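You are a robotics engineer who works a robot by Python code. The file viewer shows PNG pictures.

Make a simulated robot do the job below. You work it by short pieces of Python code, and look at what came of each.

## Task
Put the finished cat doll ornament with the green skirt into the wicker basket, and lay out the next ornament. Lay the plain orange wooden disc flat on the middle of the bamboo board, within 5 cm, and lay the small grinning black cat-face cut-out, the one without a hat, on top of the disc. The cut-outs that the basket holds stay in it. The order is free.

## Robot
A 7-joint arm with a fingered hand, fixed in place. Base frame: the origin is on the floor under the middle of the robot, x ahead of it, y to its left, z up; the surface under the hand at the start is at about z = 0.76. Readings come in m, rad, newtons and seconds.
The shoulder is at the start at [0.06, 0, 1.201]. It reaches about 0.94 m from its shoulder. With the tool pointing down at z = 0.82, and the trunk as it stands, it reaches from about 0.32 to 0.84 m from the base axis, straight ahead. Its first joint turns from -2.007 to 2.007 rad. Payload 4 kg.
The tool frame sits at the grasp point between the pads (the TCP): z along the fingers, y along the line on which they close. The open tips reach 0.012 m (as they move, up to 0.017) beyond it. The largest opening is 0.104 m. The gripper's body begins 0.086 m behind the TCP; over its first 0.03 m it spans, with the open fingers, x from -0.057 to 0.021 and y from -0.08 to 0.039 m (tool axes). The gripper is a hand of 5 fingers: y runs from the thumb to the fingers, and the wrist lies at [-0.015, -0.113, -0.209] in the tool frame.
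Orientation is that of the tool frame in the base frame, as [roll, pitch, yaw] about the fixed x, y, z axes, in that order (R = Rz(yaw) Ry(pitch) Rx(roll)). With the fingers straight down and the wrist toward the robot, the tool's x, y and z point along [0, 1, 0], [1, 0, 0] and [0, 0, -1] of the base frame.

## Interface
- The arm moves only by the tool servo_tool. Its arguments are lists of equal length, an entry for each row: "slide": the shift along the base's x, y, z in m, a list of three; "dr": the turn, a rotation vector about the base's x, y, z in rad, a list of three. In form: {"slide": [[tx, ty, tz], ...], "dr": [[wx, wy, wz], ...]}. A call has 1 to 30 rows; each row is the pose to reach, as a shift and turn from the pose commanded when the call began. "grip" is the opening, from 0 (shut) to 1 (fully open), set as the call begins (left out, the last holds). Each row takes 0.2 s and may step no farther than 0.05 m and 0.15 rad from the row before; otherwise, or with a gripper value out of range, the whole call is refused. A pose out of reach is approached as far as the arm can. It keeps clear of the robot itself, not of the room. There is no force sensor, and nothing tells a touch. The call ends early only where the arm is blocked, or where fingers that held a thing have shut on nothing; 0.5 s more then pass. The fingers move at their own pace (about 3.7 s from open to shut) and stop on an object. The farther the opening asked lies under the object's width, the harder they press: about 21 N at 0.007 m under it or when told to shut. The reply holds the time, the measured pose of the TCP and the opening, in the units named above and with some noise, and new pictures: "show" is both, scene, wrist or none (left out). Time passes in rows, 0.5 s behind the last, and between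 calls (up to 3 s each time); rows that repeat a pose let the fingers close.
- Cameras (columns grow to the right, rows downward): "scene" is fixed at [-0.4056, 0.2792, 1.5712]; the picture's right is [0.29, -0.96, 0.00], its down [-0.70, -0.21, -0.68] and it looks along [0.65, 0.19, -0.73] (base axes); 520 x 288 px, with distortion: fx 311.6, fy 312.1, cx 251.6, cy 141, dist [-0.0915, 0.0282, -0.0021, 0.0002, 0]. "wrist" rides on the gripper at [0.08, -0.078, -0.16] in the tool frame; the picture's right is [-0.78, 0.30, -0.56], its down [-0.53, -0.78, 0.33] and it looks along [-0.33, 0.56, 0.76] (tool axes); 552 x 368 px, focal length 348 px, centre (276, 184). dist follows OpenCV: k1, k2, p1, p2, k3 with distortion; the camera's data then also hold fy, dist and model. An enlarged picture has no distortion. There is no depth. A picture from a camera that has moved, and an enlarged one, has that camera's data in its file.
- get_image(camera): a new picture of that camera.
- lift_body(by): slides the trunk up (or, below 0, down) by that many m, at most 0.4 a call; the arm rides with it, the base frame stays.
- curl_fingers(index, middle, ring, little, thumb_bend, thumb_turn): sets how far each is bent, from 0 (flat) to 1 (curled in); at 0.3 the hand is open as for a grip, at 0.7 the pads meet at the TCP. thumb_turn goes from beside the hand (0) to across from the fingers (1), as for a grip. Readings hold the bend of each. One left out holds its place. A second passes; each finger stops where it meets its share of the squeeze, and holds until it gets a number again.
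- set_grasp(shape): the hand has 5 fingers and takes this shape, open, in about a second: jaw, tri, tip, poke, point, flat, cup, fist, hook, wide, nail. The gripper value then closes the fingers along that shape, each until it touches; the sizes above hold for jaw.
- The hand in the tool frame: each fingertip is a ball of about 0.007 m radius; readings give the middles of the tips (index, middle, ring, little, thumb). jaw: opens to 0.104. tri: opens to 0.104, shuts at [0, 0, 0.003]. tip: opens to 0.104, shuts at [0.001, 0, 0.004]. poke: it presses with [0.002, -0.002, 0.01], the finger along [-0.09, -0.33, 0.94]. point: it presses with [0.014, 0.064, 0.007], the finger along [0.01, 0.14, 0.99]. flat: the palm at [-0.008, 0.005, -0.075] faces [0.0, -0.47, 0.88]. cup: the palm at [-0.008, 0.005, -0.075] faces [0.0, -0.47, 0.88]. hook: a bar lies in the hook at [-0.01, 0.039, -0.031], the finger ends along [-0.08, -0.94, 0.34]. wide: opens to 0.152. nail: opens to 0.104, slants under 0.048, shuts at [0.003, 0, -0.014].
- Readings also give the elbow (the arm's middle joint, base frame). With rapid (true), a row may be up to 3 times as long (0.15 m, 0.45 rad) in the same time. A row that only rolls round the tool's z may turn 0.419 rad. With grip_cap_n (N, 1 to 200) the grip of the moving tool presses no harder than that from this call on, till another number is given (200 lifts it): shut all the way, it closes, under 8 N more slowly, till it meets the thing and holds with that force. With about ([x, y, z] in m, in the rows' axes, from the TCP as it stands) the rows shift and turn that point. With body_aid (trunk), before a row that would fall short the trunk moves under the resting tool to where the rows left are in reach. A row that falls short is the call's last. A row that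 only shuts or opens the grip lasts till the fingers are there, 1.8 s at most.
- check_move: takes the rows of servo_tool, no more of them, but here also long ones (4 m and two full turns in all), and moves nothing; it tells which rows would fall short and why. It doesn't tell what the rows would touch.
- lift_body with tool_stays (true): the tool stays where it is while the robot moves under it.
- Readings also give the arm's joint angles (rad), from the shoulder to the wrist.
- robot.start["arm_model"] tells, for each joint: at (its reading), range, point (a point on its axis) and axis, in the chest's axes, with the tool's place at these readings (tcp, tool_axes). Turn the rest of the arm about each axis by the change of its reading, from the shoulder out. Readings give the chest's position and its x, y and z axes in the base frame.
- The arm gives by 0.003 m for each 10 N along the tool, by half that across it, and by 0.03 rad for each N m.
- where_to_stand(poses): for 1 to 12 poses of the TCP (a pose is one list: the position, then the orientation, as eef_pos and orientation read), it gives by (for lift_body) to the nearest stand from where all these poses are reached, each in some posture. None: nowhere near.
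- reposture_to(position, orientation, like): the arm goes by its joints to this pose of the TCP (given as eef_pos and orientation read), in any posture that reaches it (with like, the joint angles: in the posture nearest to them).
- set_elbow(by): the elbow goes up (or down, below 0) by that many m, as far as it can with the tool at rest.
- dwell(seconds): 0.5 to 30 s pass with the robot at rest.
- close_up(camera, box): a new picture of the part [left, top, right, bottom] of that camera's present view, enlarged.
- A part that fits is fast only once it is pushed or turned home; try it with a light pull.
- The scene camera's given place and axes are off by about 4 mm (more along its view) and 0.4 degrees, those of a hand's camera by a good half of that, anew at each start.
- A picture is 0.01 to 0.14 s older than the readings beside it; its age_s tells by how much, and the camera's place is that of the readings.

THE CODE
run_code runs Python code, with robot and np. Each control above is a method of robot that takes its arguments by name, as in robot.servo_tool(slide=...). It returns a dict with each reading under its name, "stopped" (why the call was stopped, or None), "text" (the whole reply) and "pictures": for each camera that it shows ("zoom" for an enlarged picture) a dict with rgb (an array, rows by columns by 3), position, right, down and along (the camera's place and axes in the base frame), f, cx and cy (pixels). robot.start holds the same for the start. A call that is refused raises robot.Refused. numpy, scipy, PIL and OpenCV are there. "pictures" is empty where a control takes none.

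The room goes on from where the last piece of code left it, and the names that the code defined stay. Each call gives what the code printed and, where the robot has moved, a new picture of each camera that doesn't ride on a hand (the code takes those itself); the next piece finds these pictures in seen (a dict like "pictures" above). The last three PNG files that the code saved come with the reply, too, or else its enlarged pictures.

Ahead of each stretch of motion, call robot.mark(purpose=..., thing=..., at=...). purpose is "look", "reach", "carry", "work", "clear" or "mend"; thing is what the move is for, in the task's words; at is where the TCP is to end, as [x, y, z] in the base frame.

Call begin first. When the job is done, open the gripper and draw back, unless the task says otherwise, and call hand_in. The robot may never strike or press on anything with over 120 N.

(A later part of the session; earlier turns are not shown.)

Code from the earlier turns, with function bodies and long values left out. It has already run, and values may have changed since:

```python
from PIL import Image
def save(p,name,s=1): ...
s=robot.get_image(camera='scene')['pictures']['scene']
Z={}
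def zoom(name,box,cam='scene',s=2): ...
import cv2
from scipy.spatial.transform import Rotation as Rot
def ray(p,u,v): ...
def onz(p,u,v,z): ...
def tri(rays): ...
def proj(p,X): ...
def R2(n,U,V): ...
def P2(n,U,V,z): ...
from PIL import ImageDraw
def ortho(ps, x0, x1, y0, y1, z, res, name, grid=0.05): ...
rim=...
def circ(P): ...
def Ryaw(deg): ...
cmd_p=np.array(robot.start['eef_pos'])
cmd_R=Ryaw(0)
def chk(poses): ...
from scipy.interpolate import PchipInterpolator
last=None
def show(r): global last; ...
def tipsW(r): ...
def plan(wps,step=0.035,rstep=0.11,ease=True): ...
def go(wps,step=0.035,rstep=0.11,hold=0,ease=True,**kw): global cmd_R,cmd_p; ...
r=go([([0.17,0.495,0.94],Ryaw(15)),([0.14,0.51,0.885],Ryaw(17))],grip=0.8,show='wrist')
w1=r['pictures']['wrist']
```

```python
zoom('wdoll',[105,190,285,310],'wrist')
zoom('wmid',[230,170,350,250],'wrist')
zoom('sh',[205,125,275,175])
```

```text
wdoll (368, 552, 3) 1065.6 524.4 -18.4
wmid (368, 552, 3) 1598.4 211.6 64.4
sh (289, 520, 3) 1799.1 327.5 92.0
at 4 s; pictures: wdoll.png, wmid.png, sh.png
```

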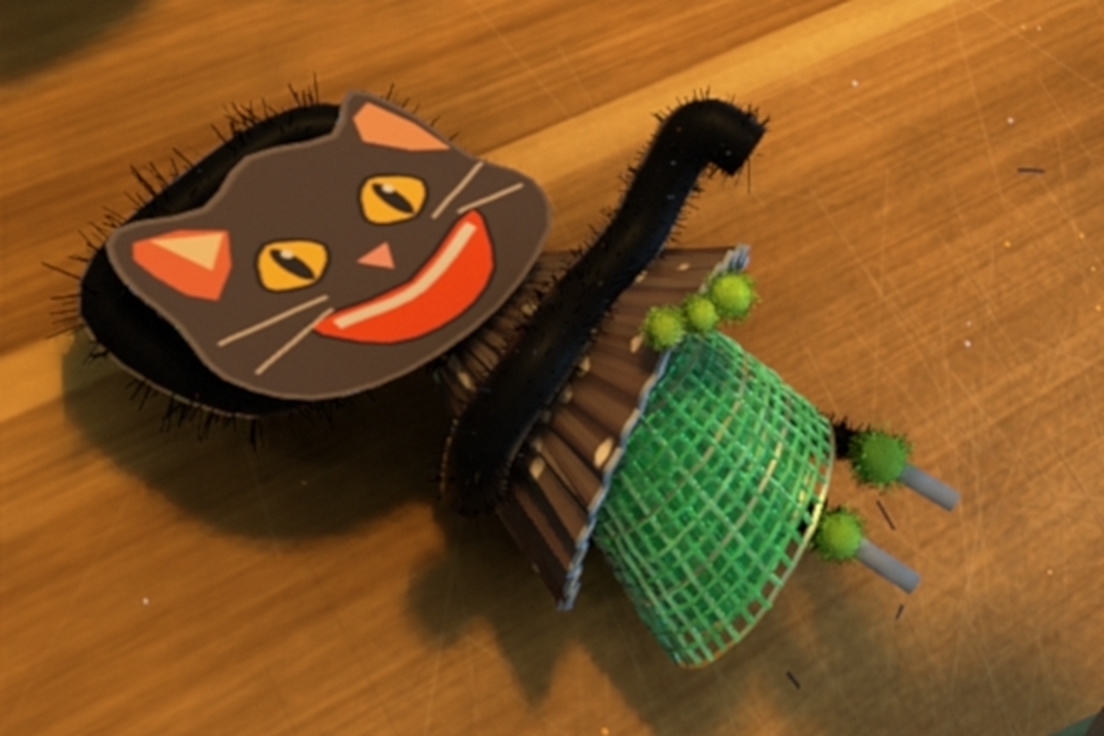

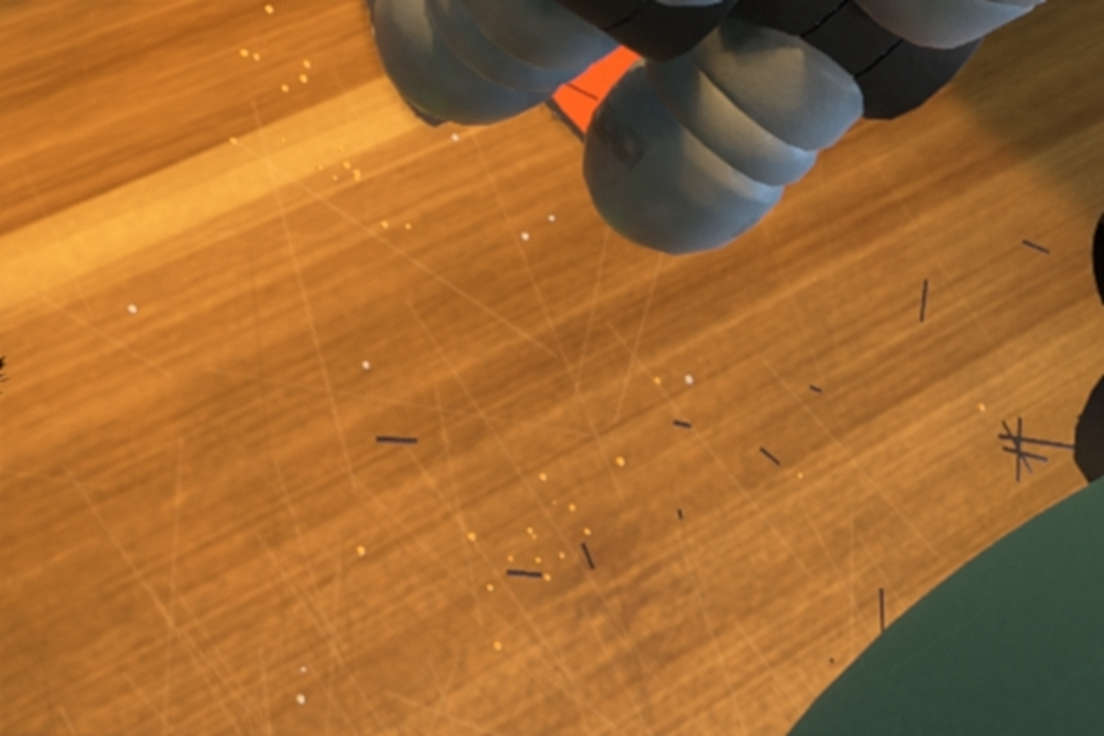

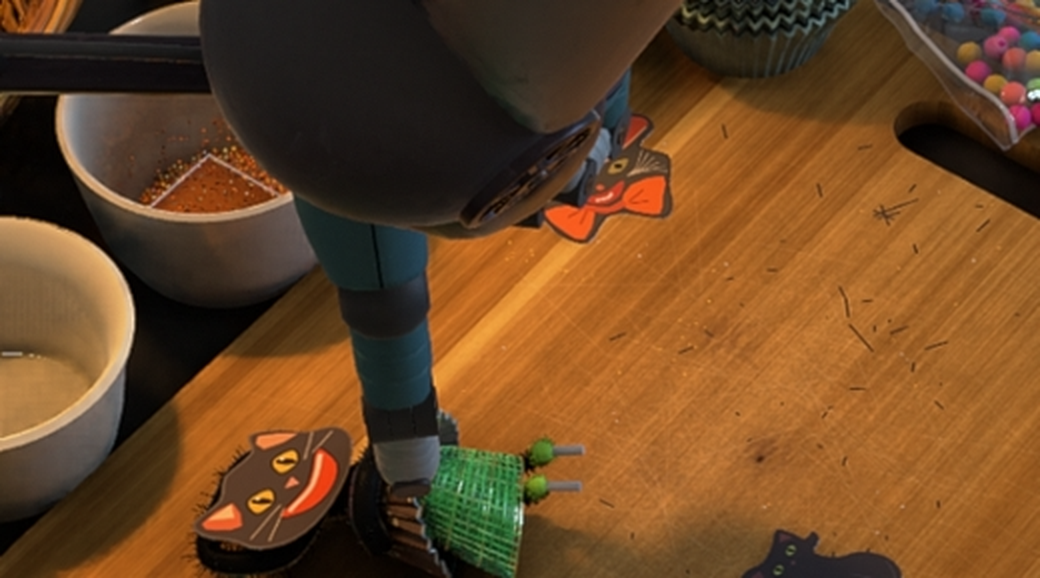

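```python
from scipy.optimize import least_squares
OBS={
'star':[('wboard',414,615),('top',681,343),('wmid',1019,446)],
'm2':[('wboard',320,550),('top',614,318),('wmid',924,300)],
'm3':[('wboard',432,459),('top',661,274),('wmid',1036,246)],
'm4':[('wboard',210,666),('top',565,402),('wmid',770,456)],
'm5':[('top',404,471),('wmid',397,440),('doll',618,164)],
'm6':[('top',474,486),('wmid',524,573),('doll',685,177)],
'm1':[('wboard',194,396),('top',516,257)],
'm7':[('wboard',569,650),('top',784,356)],
'disc':[('wdisc',468,510),('sdisc',524,421)],
'disc2':[('wdisc',534,185),('sdisc',514,231)],
'sleeve':[('wboard',1045,298),('sdisc',157,550)],
'nose':[('wdoll',380,258),('doll2',362,305)],
'eyeL':[('wdoll',292,265),('doll2',305,339)],
'eyeR':[('wdoll',393,199),('doll2',350,268)],
'foot1':[('wdoll',955,501),('doll2',881,246)],
'foot2':[('wdoll',915,583),('doll2',875,311)],
'pom1':[('wdoll',880,459),('doll2',806,247)],
'pom2':[('wdoll',838,535),('doll2',796,311)],
'b1':[('wdoll',732,296),('doll2',603,186)],
'b3':[('wdoll',663,327),('doll2',563,227)],
'hand':[('wdoll',750,148),('doll2',577,98)],
'capeL':[('wdoll',565,608),('doll2',643,480)],
'skirtL':[('wdoll',688,667),('doll2',752,482)],
'k1':[('wdoll',886,515),('doll2',922,341)],
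'k2':[('wdoll',793,680),('doll2',894,478)],
}
SC=np.array([-0.4056,0.2792,1.5712])
def isS(p): return np.linalg.norm(p['position']-SC)<0.01
cal=np.zeros(12)
def corr(p,c=None):
    c=cal if c is None else c
    e=c[:6] if isS(p) else c[6:]
    M=np.c_[p['right'],p['down'],p['along']]
    q=dict(p);q['position']=p['position']+M@e[:3];M2=M@Rot.from_rotvec(e[3:]).as_matrix()
    q['right'],q['down'],q['along']=M2.T;return q
KNOWN=[]
def BA(verbose=True):
    global cal,PT
    names=list(OBS)
    X0=np.array([tri([R2(*o) for o in OBS[n]])[0] for n in names])
    sig=np.r_[.003,.003,.005,[np.radians(.3)]*3,.002,.002,.003,[np.radians(.2)]*3]
    def res(x):
        c=x[:12];X=x[12:].reshape(-1,3);out=[c/sig];C={}
        for i,n in enumerate(names):
            for k,U,V in OBS[n]:
                if k not in C: C[k]=corr(Z[k],c)
                p=C[k];sg=max(0.7,p['f']*(0.0004 if isS(Z[k]) else 0.0012))
                out.append((proj(p,X[i])[0]-[U/2,V/2])/sg)
        for (k,U,V),Xk,sm in KNOWN:
            p=corr(Z[k],c);out.append((proj(p,Xk)[0]-[U/2,V/2])/(p['f']*sm/np.linalg.norm(Xk-p['position'])))
        return np.concatenate(out)
    so=least_squares(res,np.r_[np.zeros(12),X0.ravel()],loss='soft_l1',x_scale=0.01)
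    cal=so.x[:12];PT=dict(zip(names,so.x[12:].reshape(-1,3)))
    print('cost',so.cost,'cal',cal)
    if verbose:
        for n in names: print(n,PT[n],np.array(tri([ray(corr(Z[k]),U/2,V/2) for k,U,V in OBS[n]])[1])*1000)
BA()
print(tipsW(last), proj(Z['wmid'],tipsW(last))*2, proj(corr(Z['wmid']),tipsW(last))*2,proj(corr(Z['sh']),tipsW(last))*2)
ortho([corr(w1),corr(Z['wdoll'])],0.08,0.22,0.44,0.60,0.80,0.00016,'mapdoll.png',0.01);
```

```text
cost 27.64262843655496 cal [ 0.0003  0.0011 -0.0014 -0.0032 -0.0027 -0.0011  0.0018 -0.0002  0.0025
 -0.0017 -0.002  -0.0068]
star [0.303  0.4219 0.7737] [0.1471 0.1158 0.0356]
m2 [0.3071 0.443  0.7735] [0.1021 0.0768 0.048 ]
m3 [0.3281 0.4344 0.7735] [0.0925 0.2267 0.1823]
m4 [0.2835 0.4472 0.7614] [2.2521 3.0522 3.4611]
m5 [0.2352 0.4842 0.7725] [0.1004 0.1514 0.2091]
m6 [0.2356 0.464  0.7728] [0.171  0.1872 0.0387]
m1 [0.3224 0.477  0.7733] [0.1044 0.1044]
m7 [0.3071 0.3926 0.7732] [0.0899 0.0899]
disc [0.4906 0.2391 0.7648] [0.4473 0.4473]
disc2 [0.5737 0.2523 0.7648] [0.4564 0.4564]
sleeve [0.4111 0.331  0.7624] [0.1546 0.1546]
nose [0.1395 0.5471 0.798 ] [0.1525 0.1525]
eyeL [0.1319 0.5535 0.7968] [0.0404 0.0404]
eyeR [0.1454 0.5512 0.7986] [0.0736 0.0736]
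foot1 [0.1692 0.4734 0.8035] [0.0084 0.0084]
foot2 [0.1579 0.4709 0.8023] [0.0601 0.0601]
pom1 [0.1662 0.4846 0.8025] [0.1881 0.1881]
pom2 [0.1553 0.4826 0.8011] [0.0078 0.0078]
b1 [0.162  0.5153 0.8117] [0.0231 0.0231]
b3 [0.1533 0.5188 0.8107] [0.1308 0.1308]
hand [0.1793 0.5257 0.8091] [0.0625 0.0625]
capeL [0.1307 0.4994 0.7837] [0.0061 0.0061]
skirtL [0.1354 0.483  0.7846] [0.8028 0.8028]
k1 [0.1758 0.4694 0.773 ] [0.0874 0.0874]
k2 [0.1494 0.4658 0.7727] [0.2172 0.2172]
[[0.1822 0.5313 0.8811]
 [0.1882 0.5147 0.8823]
 [0.139  0.4832 0.9404]
 [0.1405 0.4705 0.9478]
 [0.0919 0.495  0.883 ]] [[ 444.9555   44.9208]
 [ 651.2873  165.6076]
 [1340.5812  865.6594]
 [1634.9449 1004.0445]
 [  55.0669 1542.7578]] [[ 426.2341   41.786 ]
 [ 634.7392  165.2219]
 [1320.3252  883.3251]
 [1618.4903 1026.4994]
 [  12.2495 1559.1399]] [[382.7643 176.5664]
 [450.0896 171.0649]
 [497.6867 178.4235]
 [549.4872 163.9564]
 [397.8437 465.2083]]
at 4 s; pictures: mapdoll.png
```

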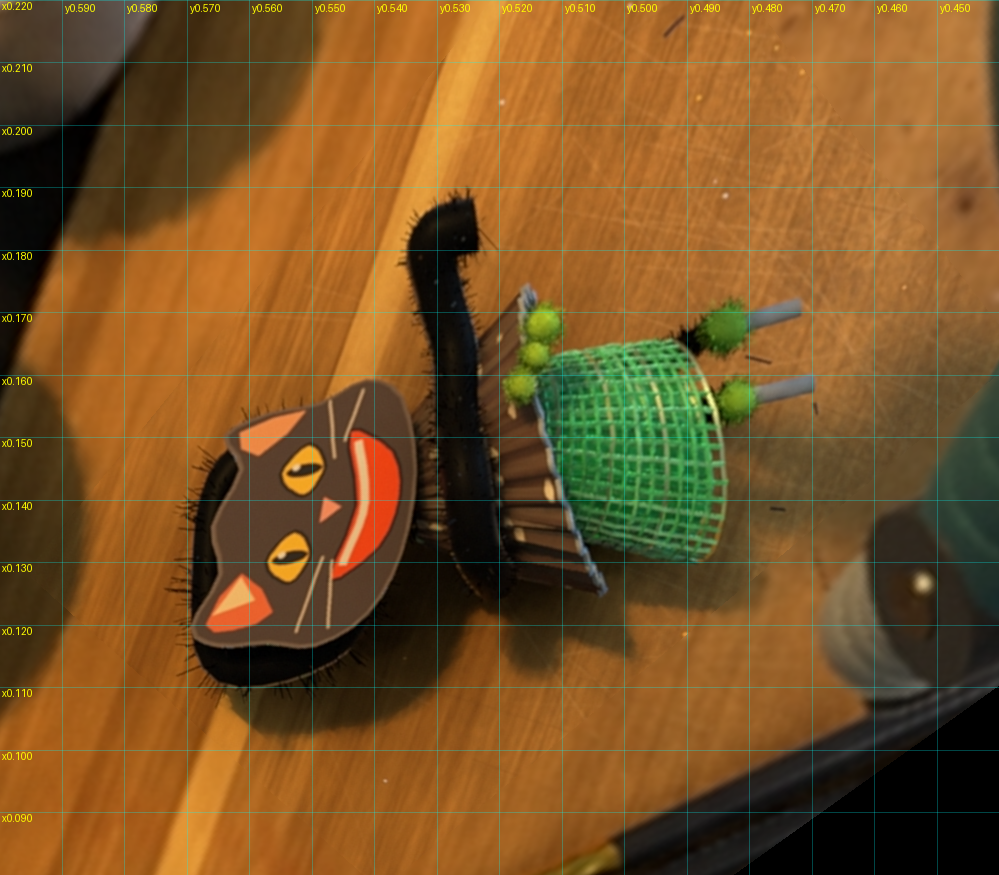

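```python
del OBS['m4'],OBS['skirtL'];BA(False)
robot.mark(purpose='reach',thing='cat doll ornament with the green skirt',at=[0.156,0.4975,0.795])
r=go([([0.1555,0.498,0.84],Ryaw(18)),([0.156,0.4975,0.795],Ryaw(18))],step=0.02,grip=0.65,show='wrist')
save(r['pictures']['wrist'],'w2.png',2)
r=robot.servo_tool(slide=[[0,0,0]],dr=[[0,0,0]],grip=0,grip_cap_n=8,show='wrist');show(r)
save(r['pictures']['wrist'],'w3.png',2)
zoom('sh2',[200,135,270,185])
```

```text
cost 5.026877570780872 cal [-0.0001  0.0012 -0.0023 -0.0029 -0.0028  0.0013  0.0015 -0.0001  0.0022
 -0.0012 -0.0016 -0.0061]
t 6.2 stopped None pos [0.1554, 0.4963, 0.7962] cmd [0.156  0.4975 0.795 ] err mm [-0.6 -1.2  1.2] rot err [-0.0056  0.0009 -0.005 ] gap 0.0677
  bend [0.44, 0.44, 0.95, 0.96, 0.45, 0.99] tips [[0.0097, 0.0418, 0.0041], [-0.0082, 0.0411, 0.0046], [-0.0251, -0.0072, -0.0545], [-0.0357, -0.0091, -0.0613], [-0.0002, -0.0415, 0.0026]]
t 9.2 stopped None pos [0.1556, 0.4964, 0.7963] cmd [0.156  0.4975 0.795 ] err mm [-0.4 -1.1  1.3] rot err [-0.0056  0.0009 -0.005 ] gap 0.0154
  bend [0.61, 0.71, 0.99, 1.0, 0.61, 1.0] tips [[0.0086, 0.0186, 0.0038], [-0.0093, 0.0041, 0.0031], [-0.0248, -0.0068, -0.0608], [-0.0362, -0.0084, -0.0667], [-0.0003, -0.0215, 0.0038]]
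sh2 (289, 520, 3) 1792.7 355.9 34.5
at 9 s; pictures: scene, w2.png, w3.png, sh2.png
```

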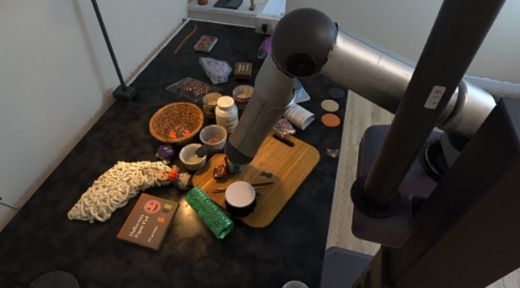

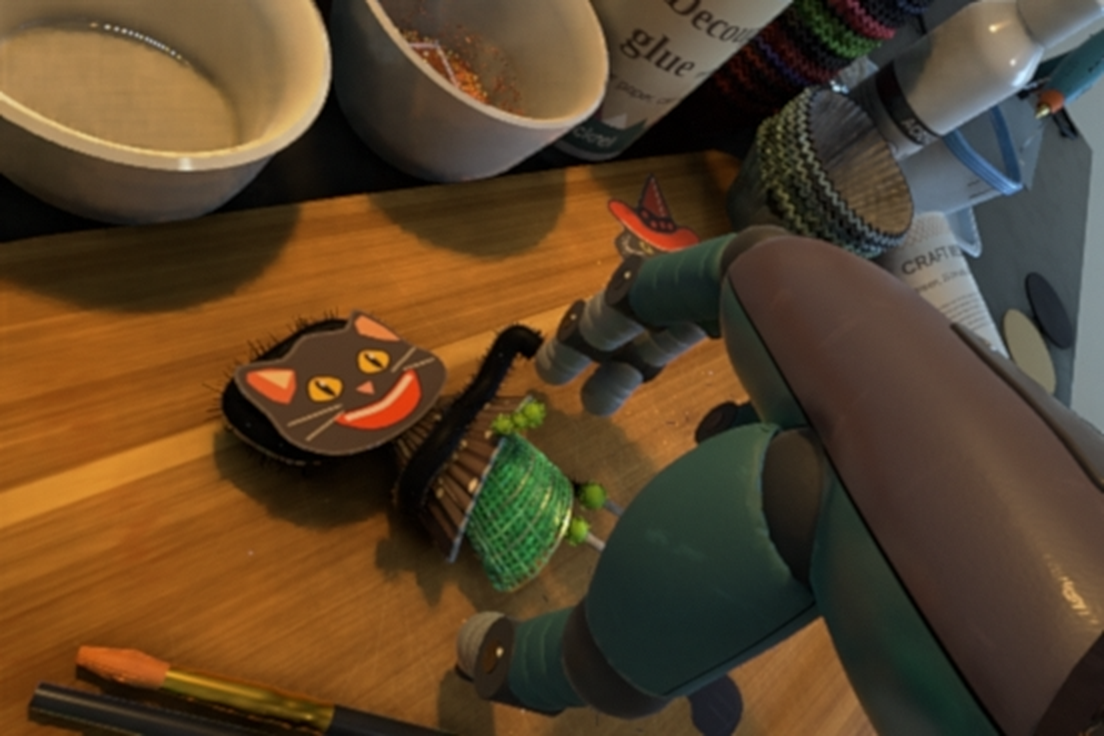

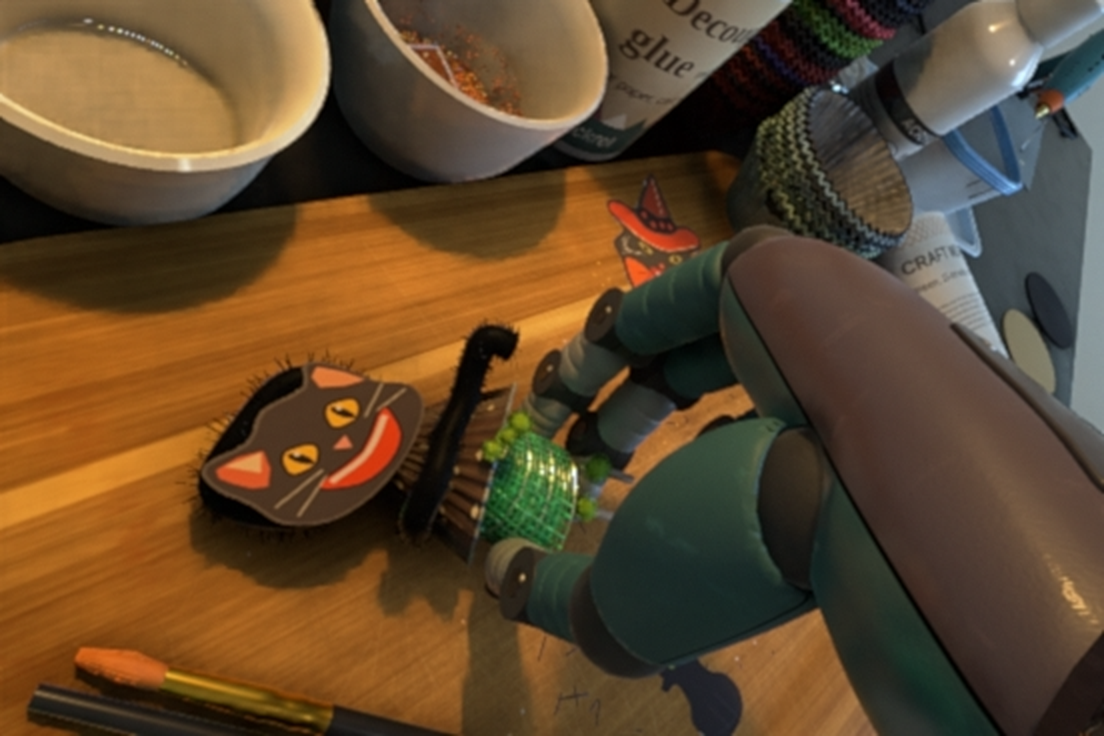

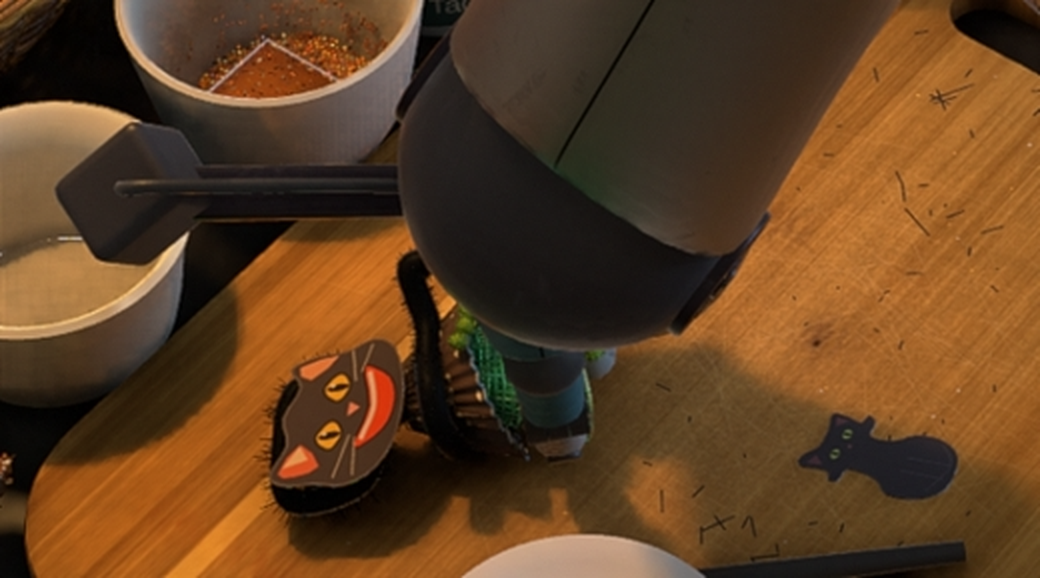

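```python
Z['w3']=r['pictures']['wrist'];r3=r
def toTool(r,X):
    Rm=Rot.from_euler('xyz',r['orientation']).as_matrix();return (np.array(X)-np.array(r['eef_pos']))@Rm
def T(*obs): return tri([ray(corr(Z[k]),U/2,V/2) for k,U,V in obs])
def PZ(k,U,V,z): return onz(corr(Z[k]),U/2,V/2,z)
for o in [[('w3',343,443),('sh2',352,408)],[('w3',300,458),('sh2',328,435)],[('w3',342,411),('sh2',338,387)]]:
    X,e=T(*o);print(X,e,toTool(r,X))
robot.mark(purpose='carry',thing='cat doll ornament with the green skirt',at=[0.28,0.745,0.80])
r=go([([0.157,0.499,0.83],Ryaw(18)),([0.175,0.54,0.90],Ryaw(26))],step=0.022,show='wrist')
Z['w4']=r['pictures']['wrist'];save(Z['w4'],'w4.png',2)
```

```text
[0.1257 0.5423 0.799 ] [np.float64(0.00020973883259591247), np.float64(0.00020973883259590238)] [ 0.0528 -0.0145 -0.0029]
[0.1169 0.5461 0.7968] [np.float64(0.0002522761886089548), np.float64(0.0002522761886089574)] [ 0.0592 -0.0218 -0.0007]
[0.1303 0.548  0.8003] [np.float64(0.0002624631367190631), np.float64(0.00026246313671915867)] [ 0.0569 -0.0084 -0.0043]
t 11.5 stopped None pos [0.176, 0.5388, 0.9005] cmd [0.175 0.54  0.9  ] err mm [ 1.  -1.2  0.5] rot err [0.0002 0.0019 0.0004] gap 0.0167
  bend [0.61, 0.71, 1.0, 1.0, 0.62, 1.0] tips [[0.0098, 0.0188, 0.0035], [-0.0091, 0.0047, 0.0033], [-0.025, -0.0039, -0.0655], [-0.0371, -0.0057, -0.0718], [0.0004, -0.0219, 0.0029]]
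at 11 s; pictures: scene, w4.png
```

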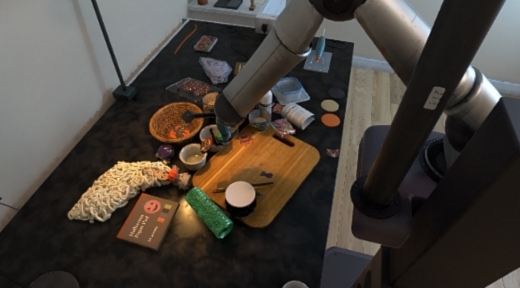

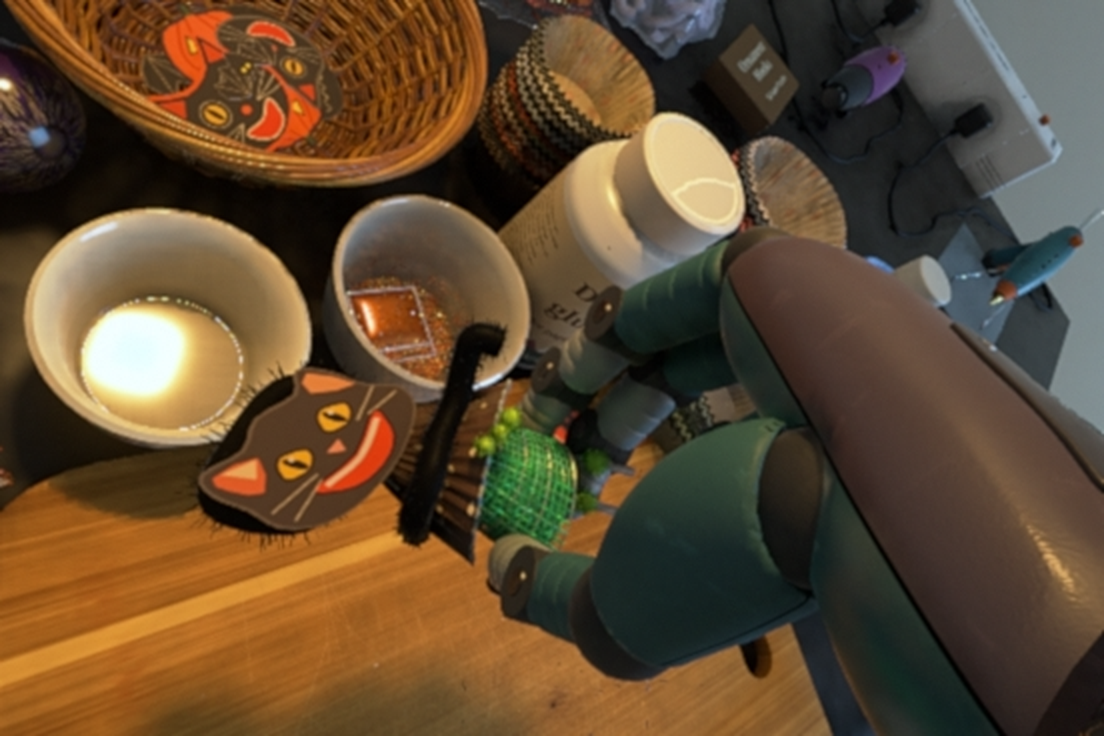

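```python
print(T(('basket',572,350),('w4',293,68)),T(('basket',569,432),('w4',246,110)))
print('bottle top',T(('w1',665,25),('w4',692,175)))
chk([([0.289,0.743,0.88],Ryaw(65)),([0.289,0.743,0.795],Ryaw(65))])
r=go([([0.215,0.65,0.905],Ryaw(47)),([0.289,0.743,0.875],Ryaw(65))],step=0.03,show='wrist')
Z['w5']=r['pictures']['wrist'];save(Z['w5'],'w5.png',2)
zoom('basket2',[135,90,225,150])
```

```text
(array([0.294 , 0.7577, 0.7609]), [np.float64(0.0003652714281359983), np.float64(0.0003652714281360224)]) (array([0.2538, 0.7393, 0.765 ]), [np.float64(0.00015624710411764594), np.float64(0.0001562471041178851)])
bottle top (array([0.3355, 0.5914, 0.8948]), [np.float64(0.0007404473785536107), np.float64(0.0007404473785534918)])
every row is in reach
fingertips at the last pose, as now bent (base frame): [[0.288, 0.763, 0.792], [0.298, 0.743, 0.793], [0.309, 0.728, 0.861], [0.319, 0.721, 0.867], [0.279, 0.723, 0.793]]
t 15.0 stopped None pos [0.2892, 0.7416, 0.8783] cmd [0.289 0.743 0.875] err mm [ 0.2 -1.4  3.3] rot err [ 0.0014 -0.0007 -0.0003] gap 0.0175
  bend [0.61, 0.71, 1.0, 1.0, 0.59, 1.0] tips [[0.0098, 0.0188, 0.0035], [-0.0091, 0.0047, 0.0033], [-0.025, -0.0039, -0.0655], [-0.0371, -0.0057, -0.0718], [0.0004, -0.0219, 0.0029]]
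basket2 (289, 520, 3) 1480.7 604.2 244.9
at 15 s; pictures: scene, w5.png, basket2.png
```

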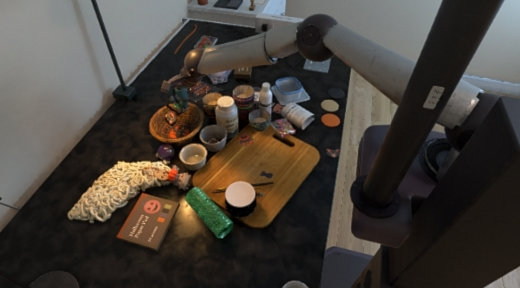

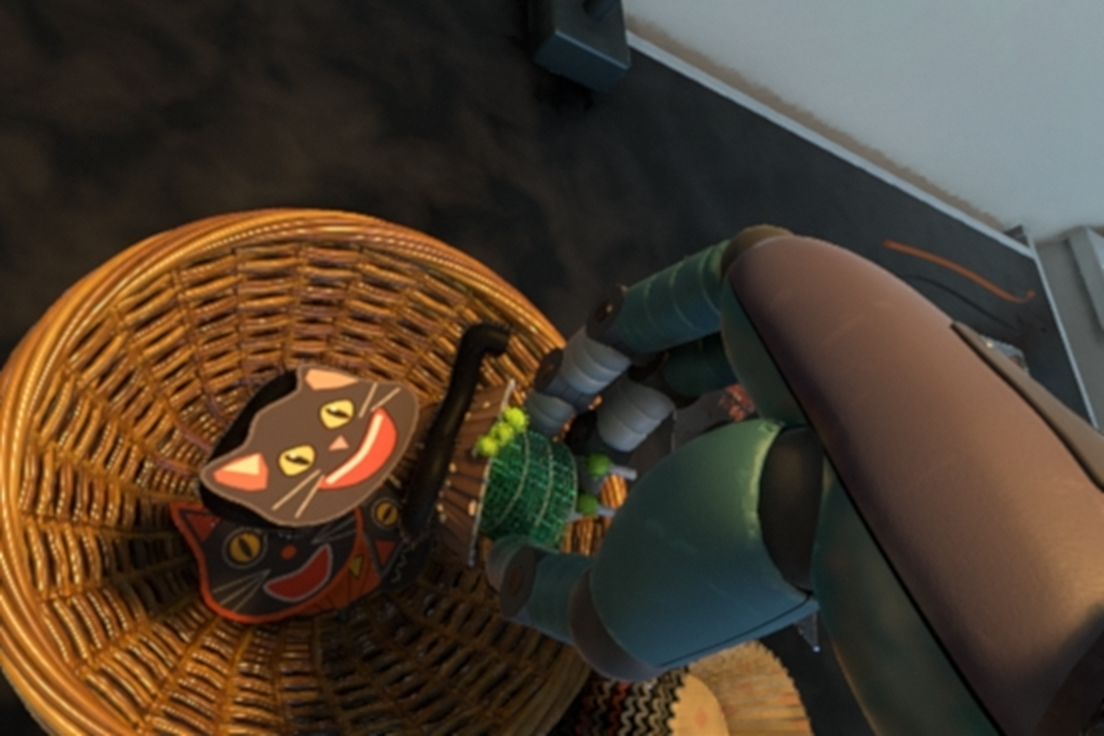

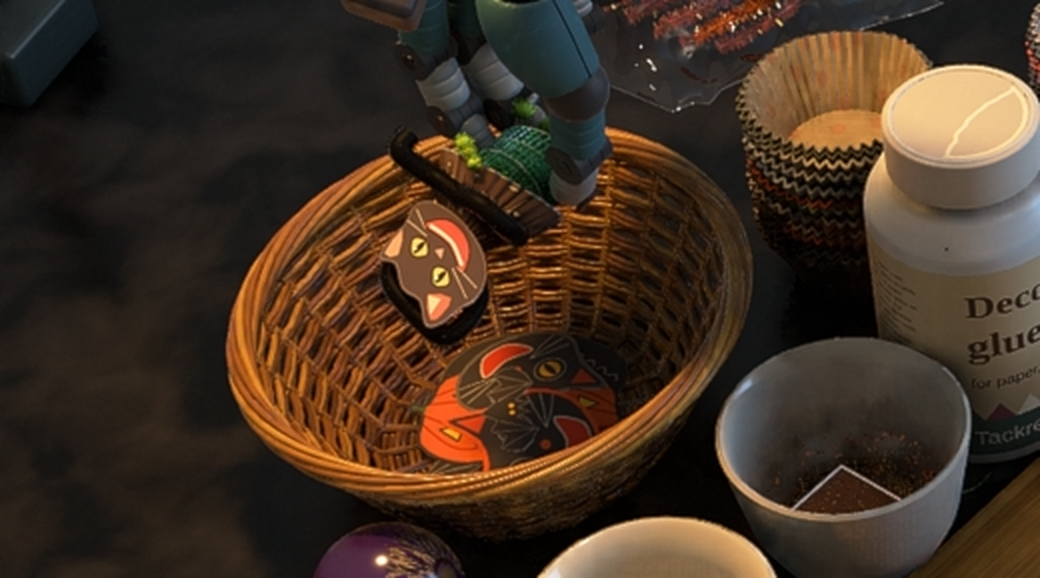

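```python
rimw=[(0,372),(60,295),(130,245),(200,220),(290,209),(380,218),(460,252),(520,295),(560,340),(580,690),(545,735),(30,720)]
for z in (0.82,0.83,0.84): print(z,circ([PZ('w5',*q,z) for q in rimw]),circ([PZ('basket',*q,z) for q in rim]))
print(T(('basket',572,350),('w4',293,68),('w5',387,515)),T(('basket',569,432),('w4',246,110),('w5',289,552)),T(('w4',216,114),('w5',245,548)))
print(last['elbow'],last['joint angles'],last['chest position'])
ortho([corr(Z['w5'])],0.16,0.38,0.64,0.86,0.768,0.0003,'mb.png',0.02);
ortho([corr(Z['w4'])],0.16,0.38,0.64,0.86,0.768,0.0003,'mb2.png',0.02);
```

```text
0.82 (array([0.264 , 0.7536]), np.float64(0.1003378886403033), np.float64(0.0011003243239099153)) (array([0.2705, 0.7578]), np.float64(0.09689538785299191), np.float64(0.002494339495641796))
0.83 (array([0.2604, 0.7513]), np.float64(0.09565094689362931), np.float64(0.0010489264314636894)) (array([0.2615, 0.7514]), np.float64(0.09560696388979455), np.float64(0.0024611721091463883))
0.84 (array([0.2567, 0.7491]), np.float64(0.09096400514694655), np.float64(0.0009975285390174623)) (array([0.2525, 0.7451]), np.float64(0.09431853992659217), np.float64(0.002428004722651009))
(array([0.2894, 0.7541, 0.7667]), [np.float64(0.0006748352098113642), np.float64(0.0003144361549181253), np.float64(0.00038274096029355736)]) (array([0.2532, 0.7389, 0.7658]), [np.float64(0.00017243515001472837), np.float64(0.00016441755434052298), np.float64(1.7516538654721186e-05)]) (array([0.238 , 0.7396, 0.767 ]), [np.float64(0.00018944305540959886), np.float64(0.00018944305540943558)])
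[0.2127, 0.3119, 1.2338] [-1.119, 1.473, 0.527, 0.611, -0.941, 0.546, 0.557] [0.0014, 0.0039, 1.2]
at 15 s; pictures: mb.png, mb2.png
```

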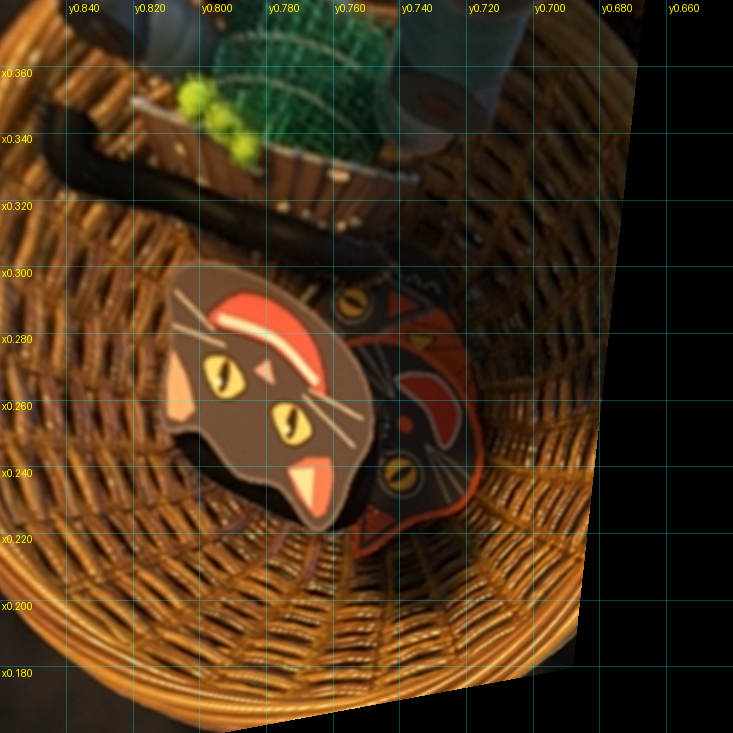

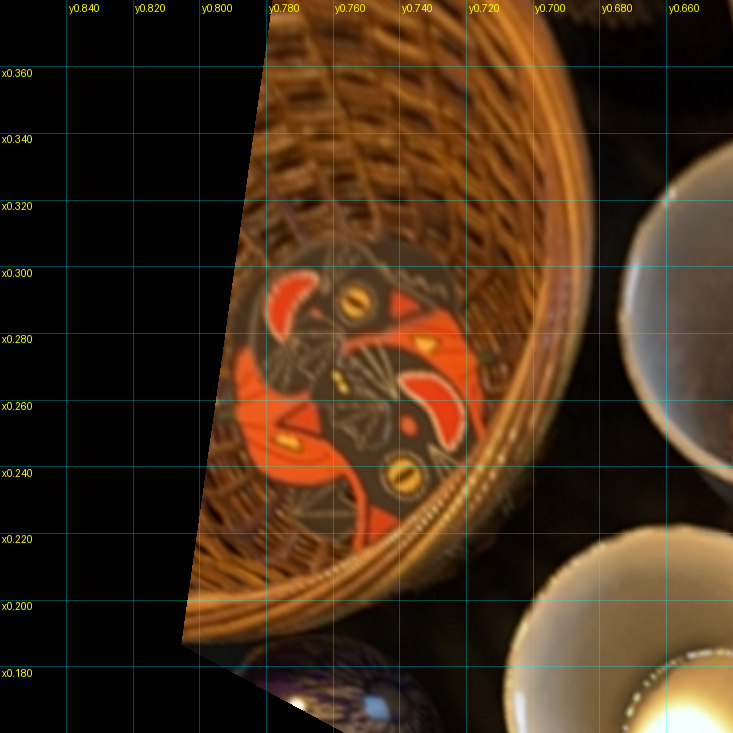

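```python
robot.mark(purpose='carry',thing='cat doll ornament with the green skirt',at=[0.2895,0.747,0.791])
r=go([([0.2895,0.747,0.791],Ryaw(65))],step=0.018,show='wrist')
save(r['pictures']['wrist'],'w6.png',2)
zoom('basket3',[135,90,225,150])
```

```text
t 17.0 stopped None pos [0.2882, 0.7461, 0.7919] cmd [0.2895 0.747  0.791 ] err mm [-1.3 -0.9  0.9] rot err [ 0.0014 -0.0007 -0.0003] gap 0.0171
  bend [0.61, 0.71, 1.0, 1.0, 0.62, 1.0] tips [[0.0098, 0.0188, 0.0035], [-0.0091, 0.0047, 0.0033], [-0.025, -0.0039, -0.0655], [-0.0371, -0.0057, -0.0718], [0.0004, -0.0219, 0.0029]]
basket3 (289, 520, 3) 1480.7 604.2 244.9
at 18 s; pictures: scene, w6.png, basket3.png
```

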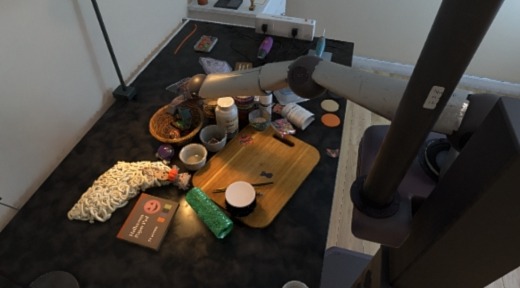

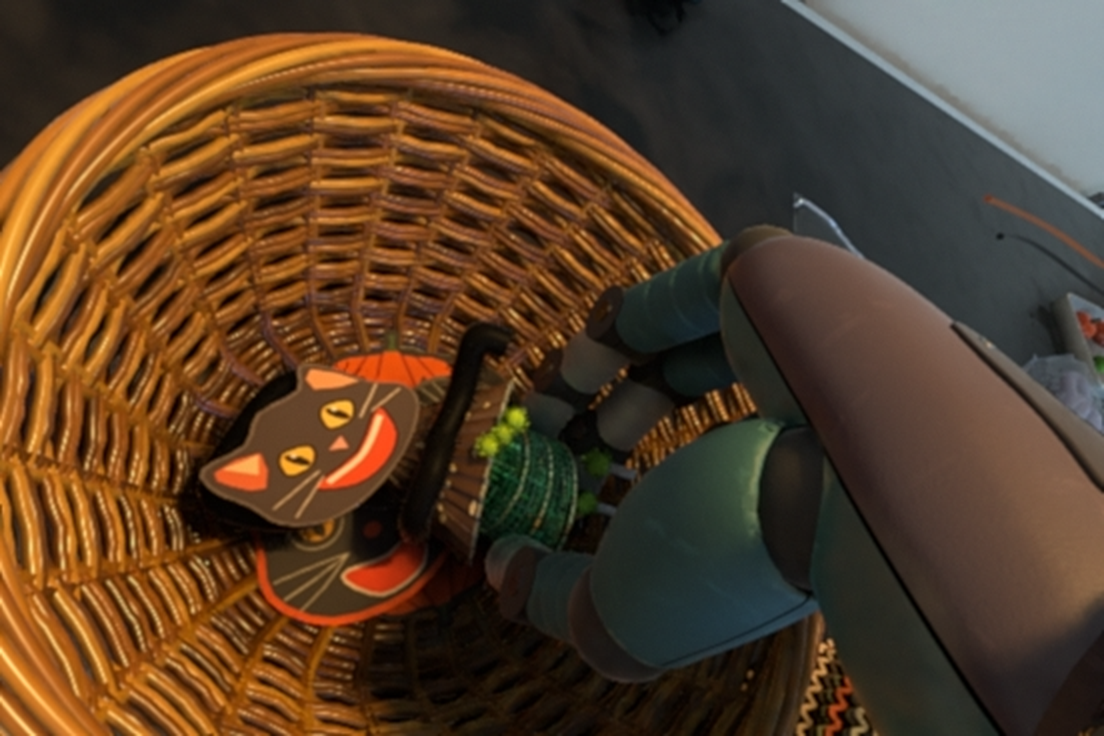

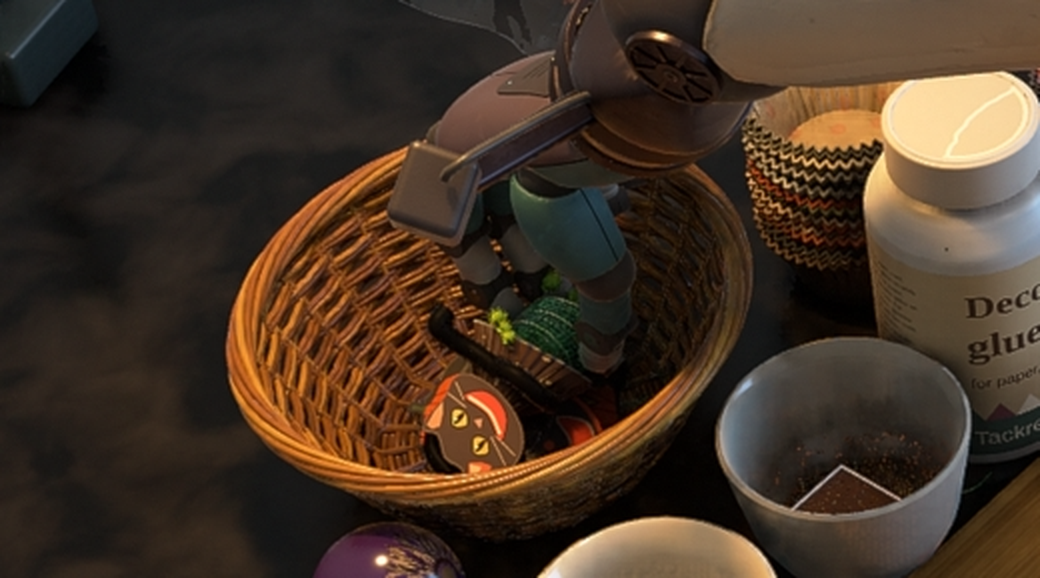

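```python
robot.mark(purpose='clear',thing='cat doll ornament with the green skirt',at=[0.292,0.738,0.90])
r=robot.servo_tool(slide=[[0,0,0]],dr=[[0,0,0]],grip=0.48);show(r)
r=go([([0.2895,0.747,0.84],Ryaw(65)),([0.292,0.738,0.90],Ryaw(65))],step=0.028,show='wrist')
Z['w7']=r['pictures']['wrist'];save(Z['w7'],'w7.png',2)
```

```text
t 19.2 stopped None pos [0.2882, 0.7461, 0.7919] cmd [0.2895 0.747  0.791 ] err mm [-1.3 -0.9  0.9] rot err [ 0.0014 -0.0007 -0.0003] gap 0.0495
  bend [0.51, 0.51, 0.96, 0.96, 0.5, 1.0] tips [[0.0084, 0.0324, 0.0038], [-0.0071, 0.0318, 0.0043], [-0.0251, -0.0066, -0.056], [-0.0358, -0.0078, -0.062], [0.0002, -0.0334, 0.0027]]
t 21.1 stopped None pos [0.2896, 0.7349, 0.9005] cmd [0.292 0.738 0.9  ] err mm [-2.4 -3.1  0.5] rot err [ 0.0014 -0.0007 -0.0003] gap 0.0495
  bend [0.51, 0.51, 0.95, 0.96, 0.5, 1.0] tips [[0.0084, 0.0324, 0.0038], [-0.0071, 0.0318, 0.0043], [-0.0251, -0.0066, -0.056], [-0.0358, -0.0078, -0.062], [0.0002, -0.0334, 0.0027]]
at 21 s; pictures: scene, w7.png
```

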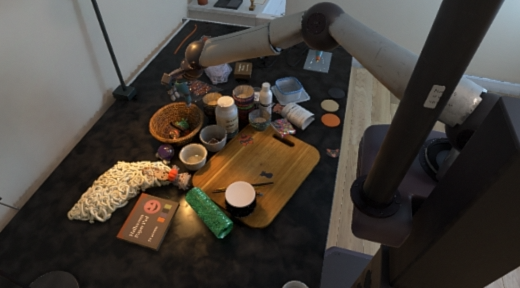

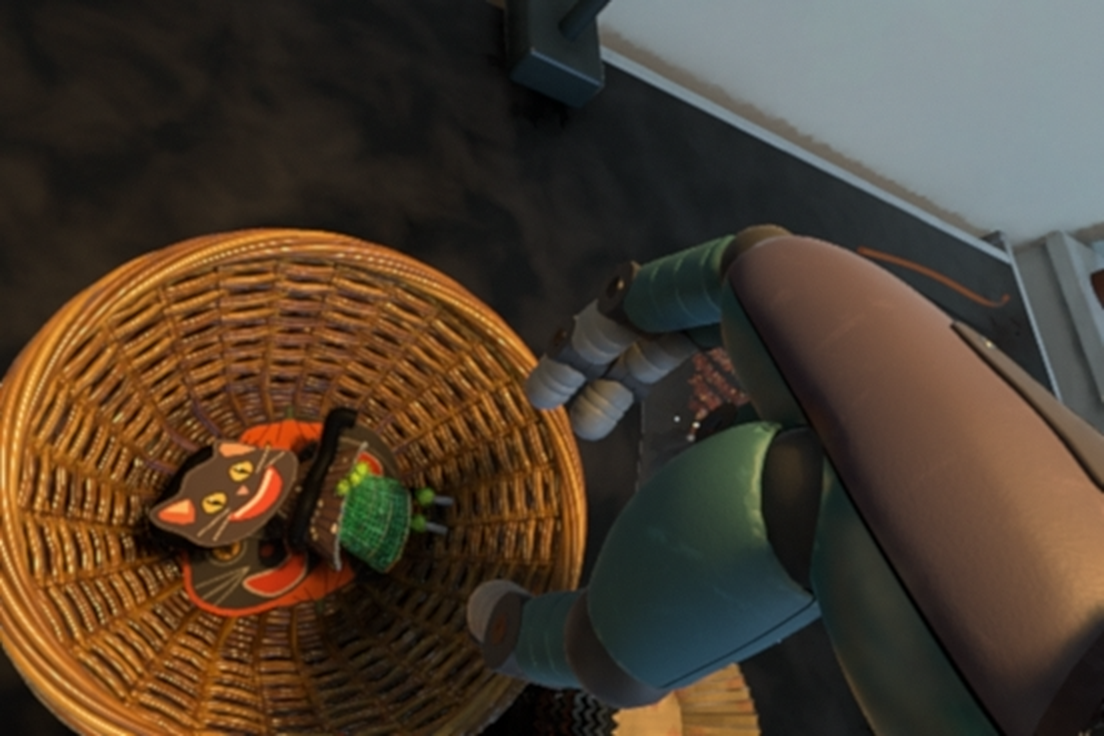

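```python
print(PT['disc'],PT['disc2'])
wps=[([0.30,0.69,0.945],Ryaw(64)),([0.35,0.52,0.955],Ryaw(61)),([0.445,0.32,0.91],Ryaw(57)),([0.4905,0.239,0.815],Ryaw(55))]
chk(wps)
robot.mark(purpose='reach',thing='plain orange wooden disc',at=[0.4905,0.239,0.772])
r=go(wps,step=0.04,grip=0.8,show='wrist')
Z['w8']=r['pictures']['wrist'];save(Z['w8'],'w8.png',2)
print(r['joint angles'],r['elbow'])
zoom('wd2',[160,200,320,320],'wrist');zoom('sd2',[295,88,365,132])
```

```text
[0.4909 0.239  0.7638] [0.5743 0.252  0.7637]
every row is in reach
fingertips at the last pose, as now bent (base frame): [[0.5, 0.27, 0.812], [0.514, 0.26, 0.812], [0.506, 0.218, 0.872], [0.514, 0.211, 0.878], [0.47, 0.211, 0.813]]
t 25.9 stopped None pos [0.491, 0.238, 0.8152] cmd [0.4905 0.239  0.815 ] err mm [ 0.5 -1.   0.2] rot err [0.0011 0.0005 0.0033] gap 0.0833
  bend [0.38, 0.38, 0.95, 0.96, 0.39, 0.99] tips [[0.0076, 0.0482, 0.0045], [-0.0078, 0.0491, 0.0036], [-0.0251, -0.0066, -0.056], [-0.0358, -0.0078, -0.062], [-0.0005, -0.0498, 0.0038]]
[-0.634, 1.133, -0.342, 1.798, -0.944, -0.675, 0.63] [0.3133, 0.188, 1.3464]
wd2 (368, 552, 3) 1065.6 386.4 -49.1
sd2 (289, 520, 3) 2020.0 -253.7 346.9
at 26 s; pictures: scene, w8.png, wd2.png, sd2.png
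```

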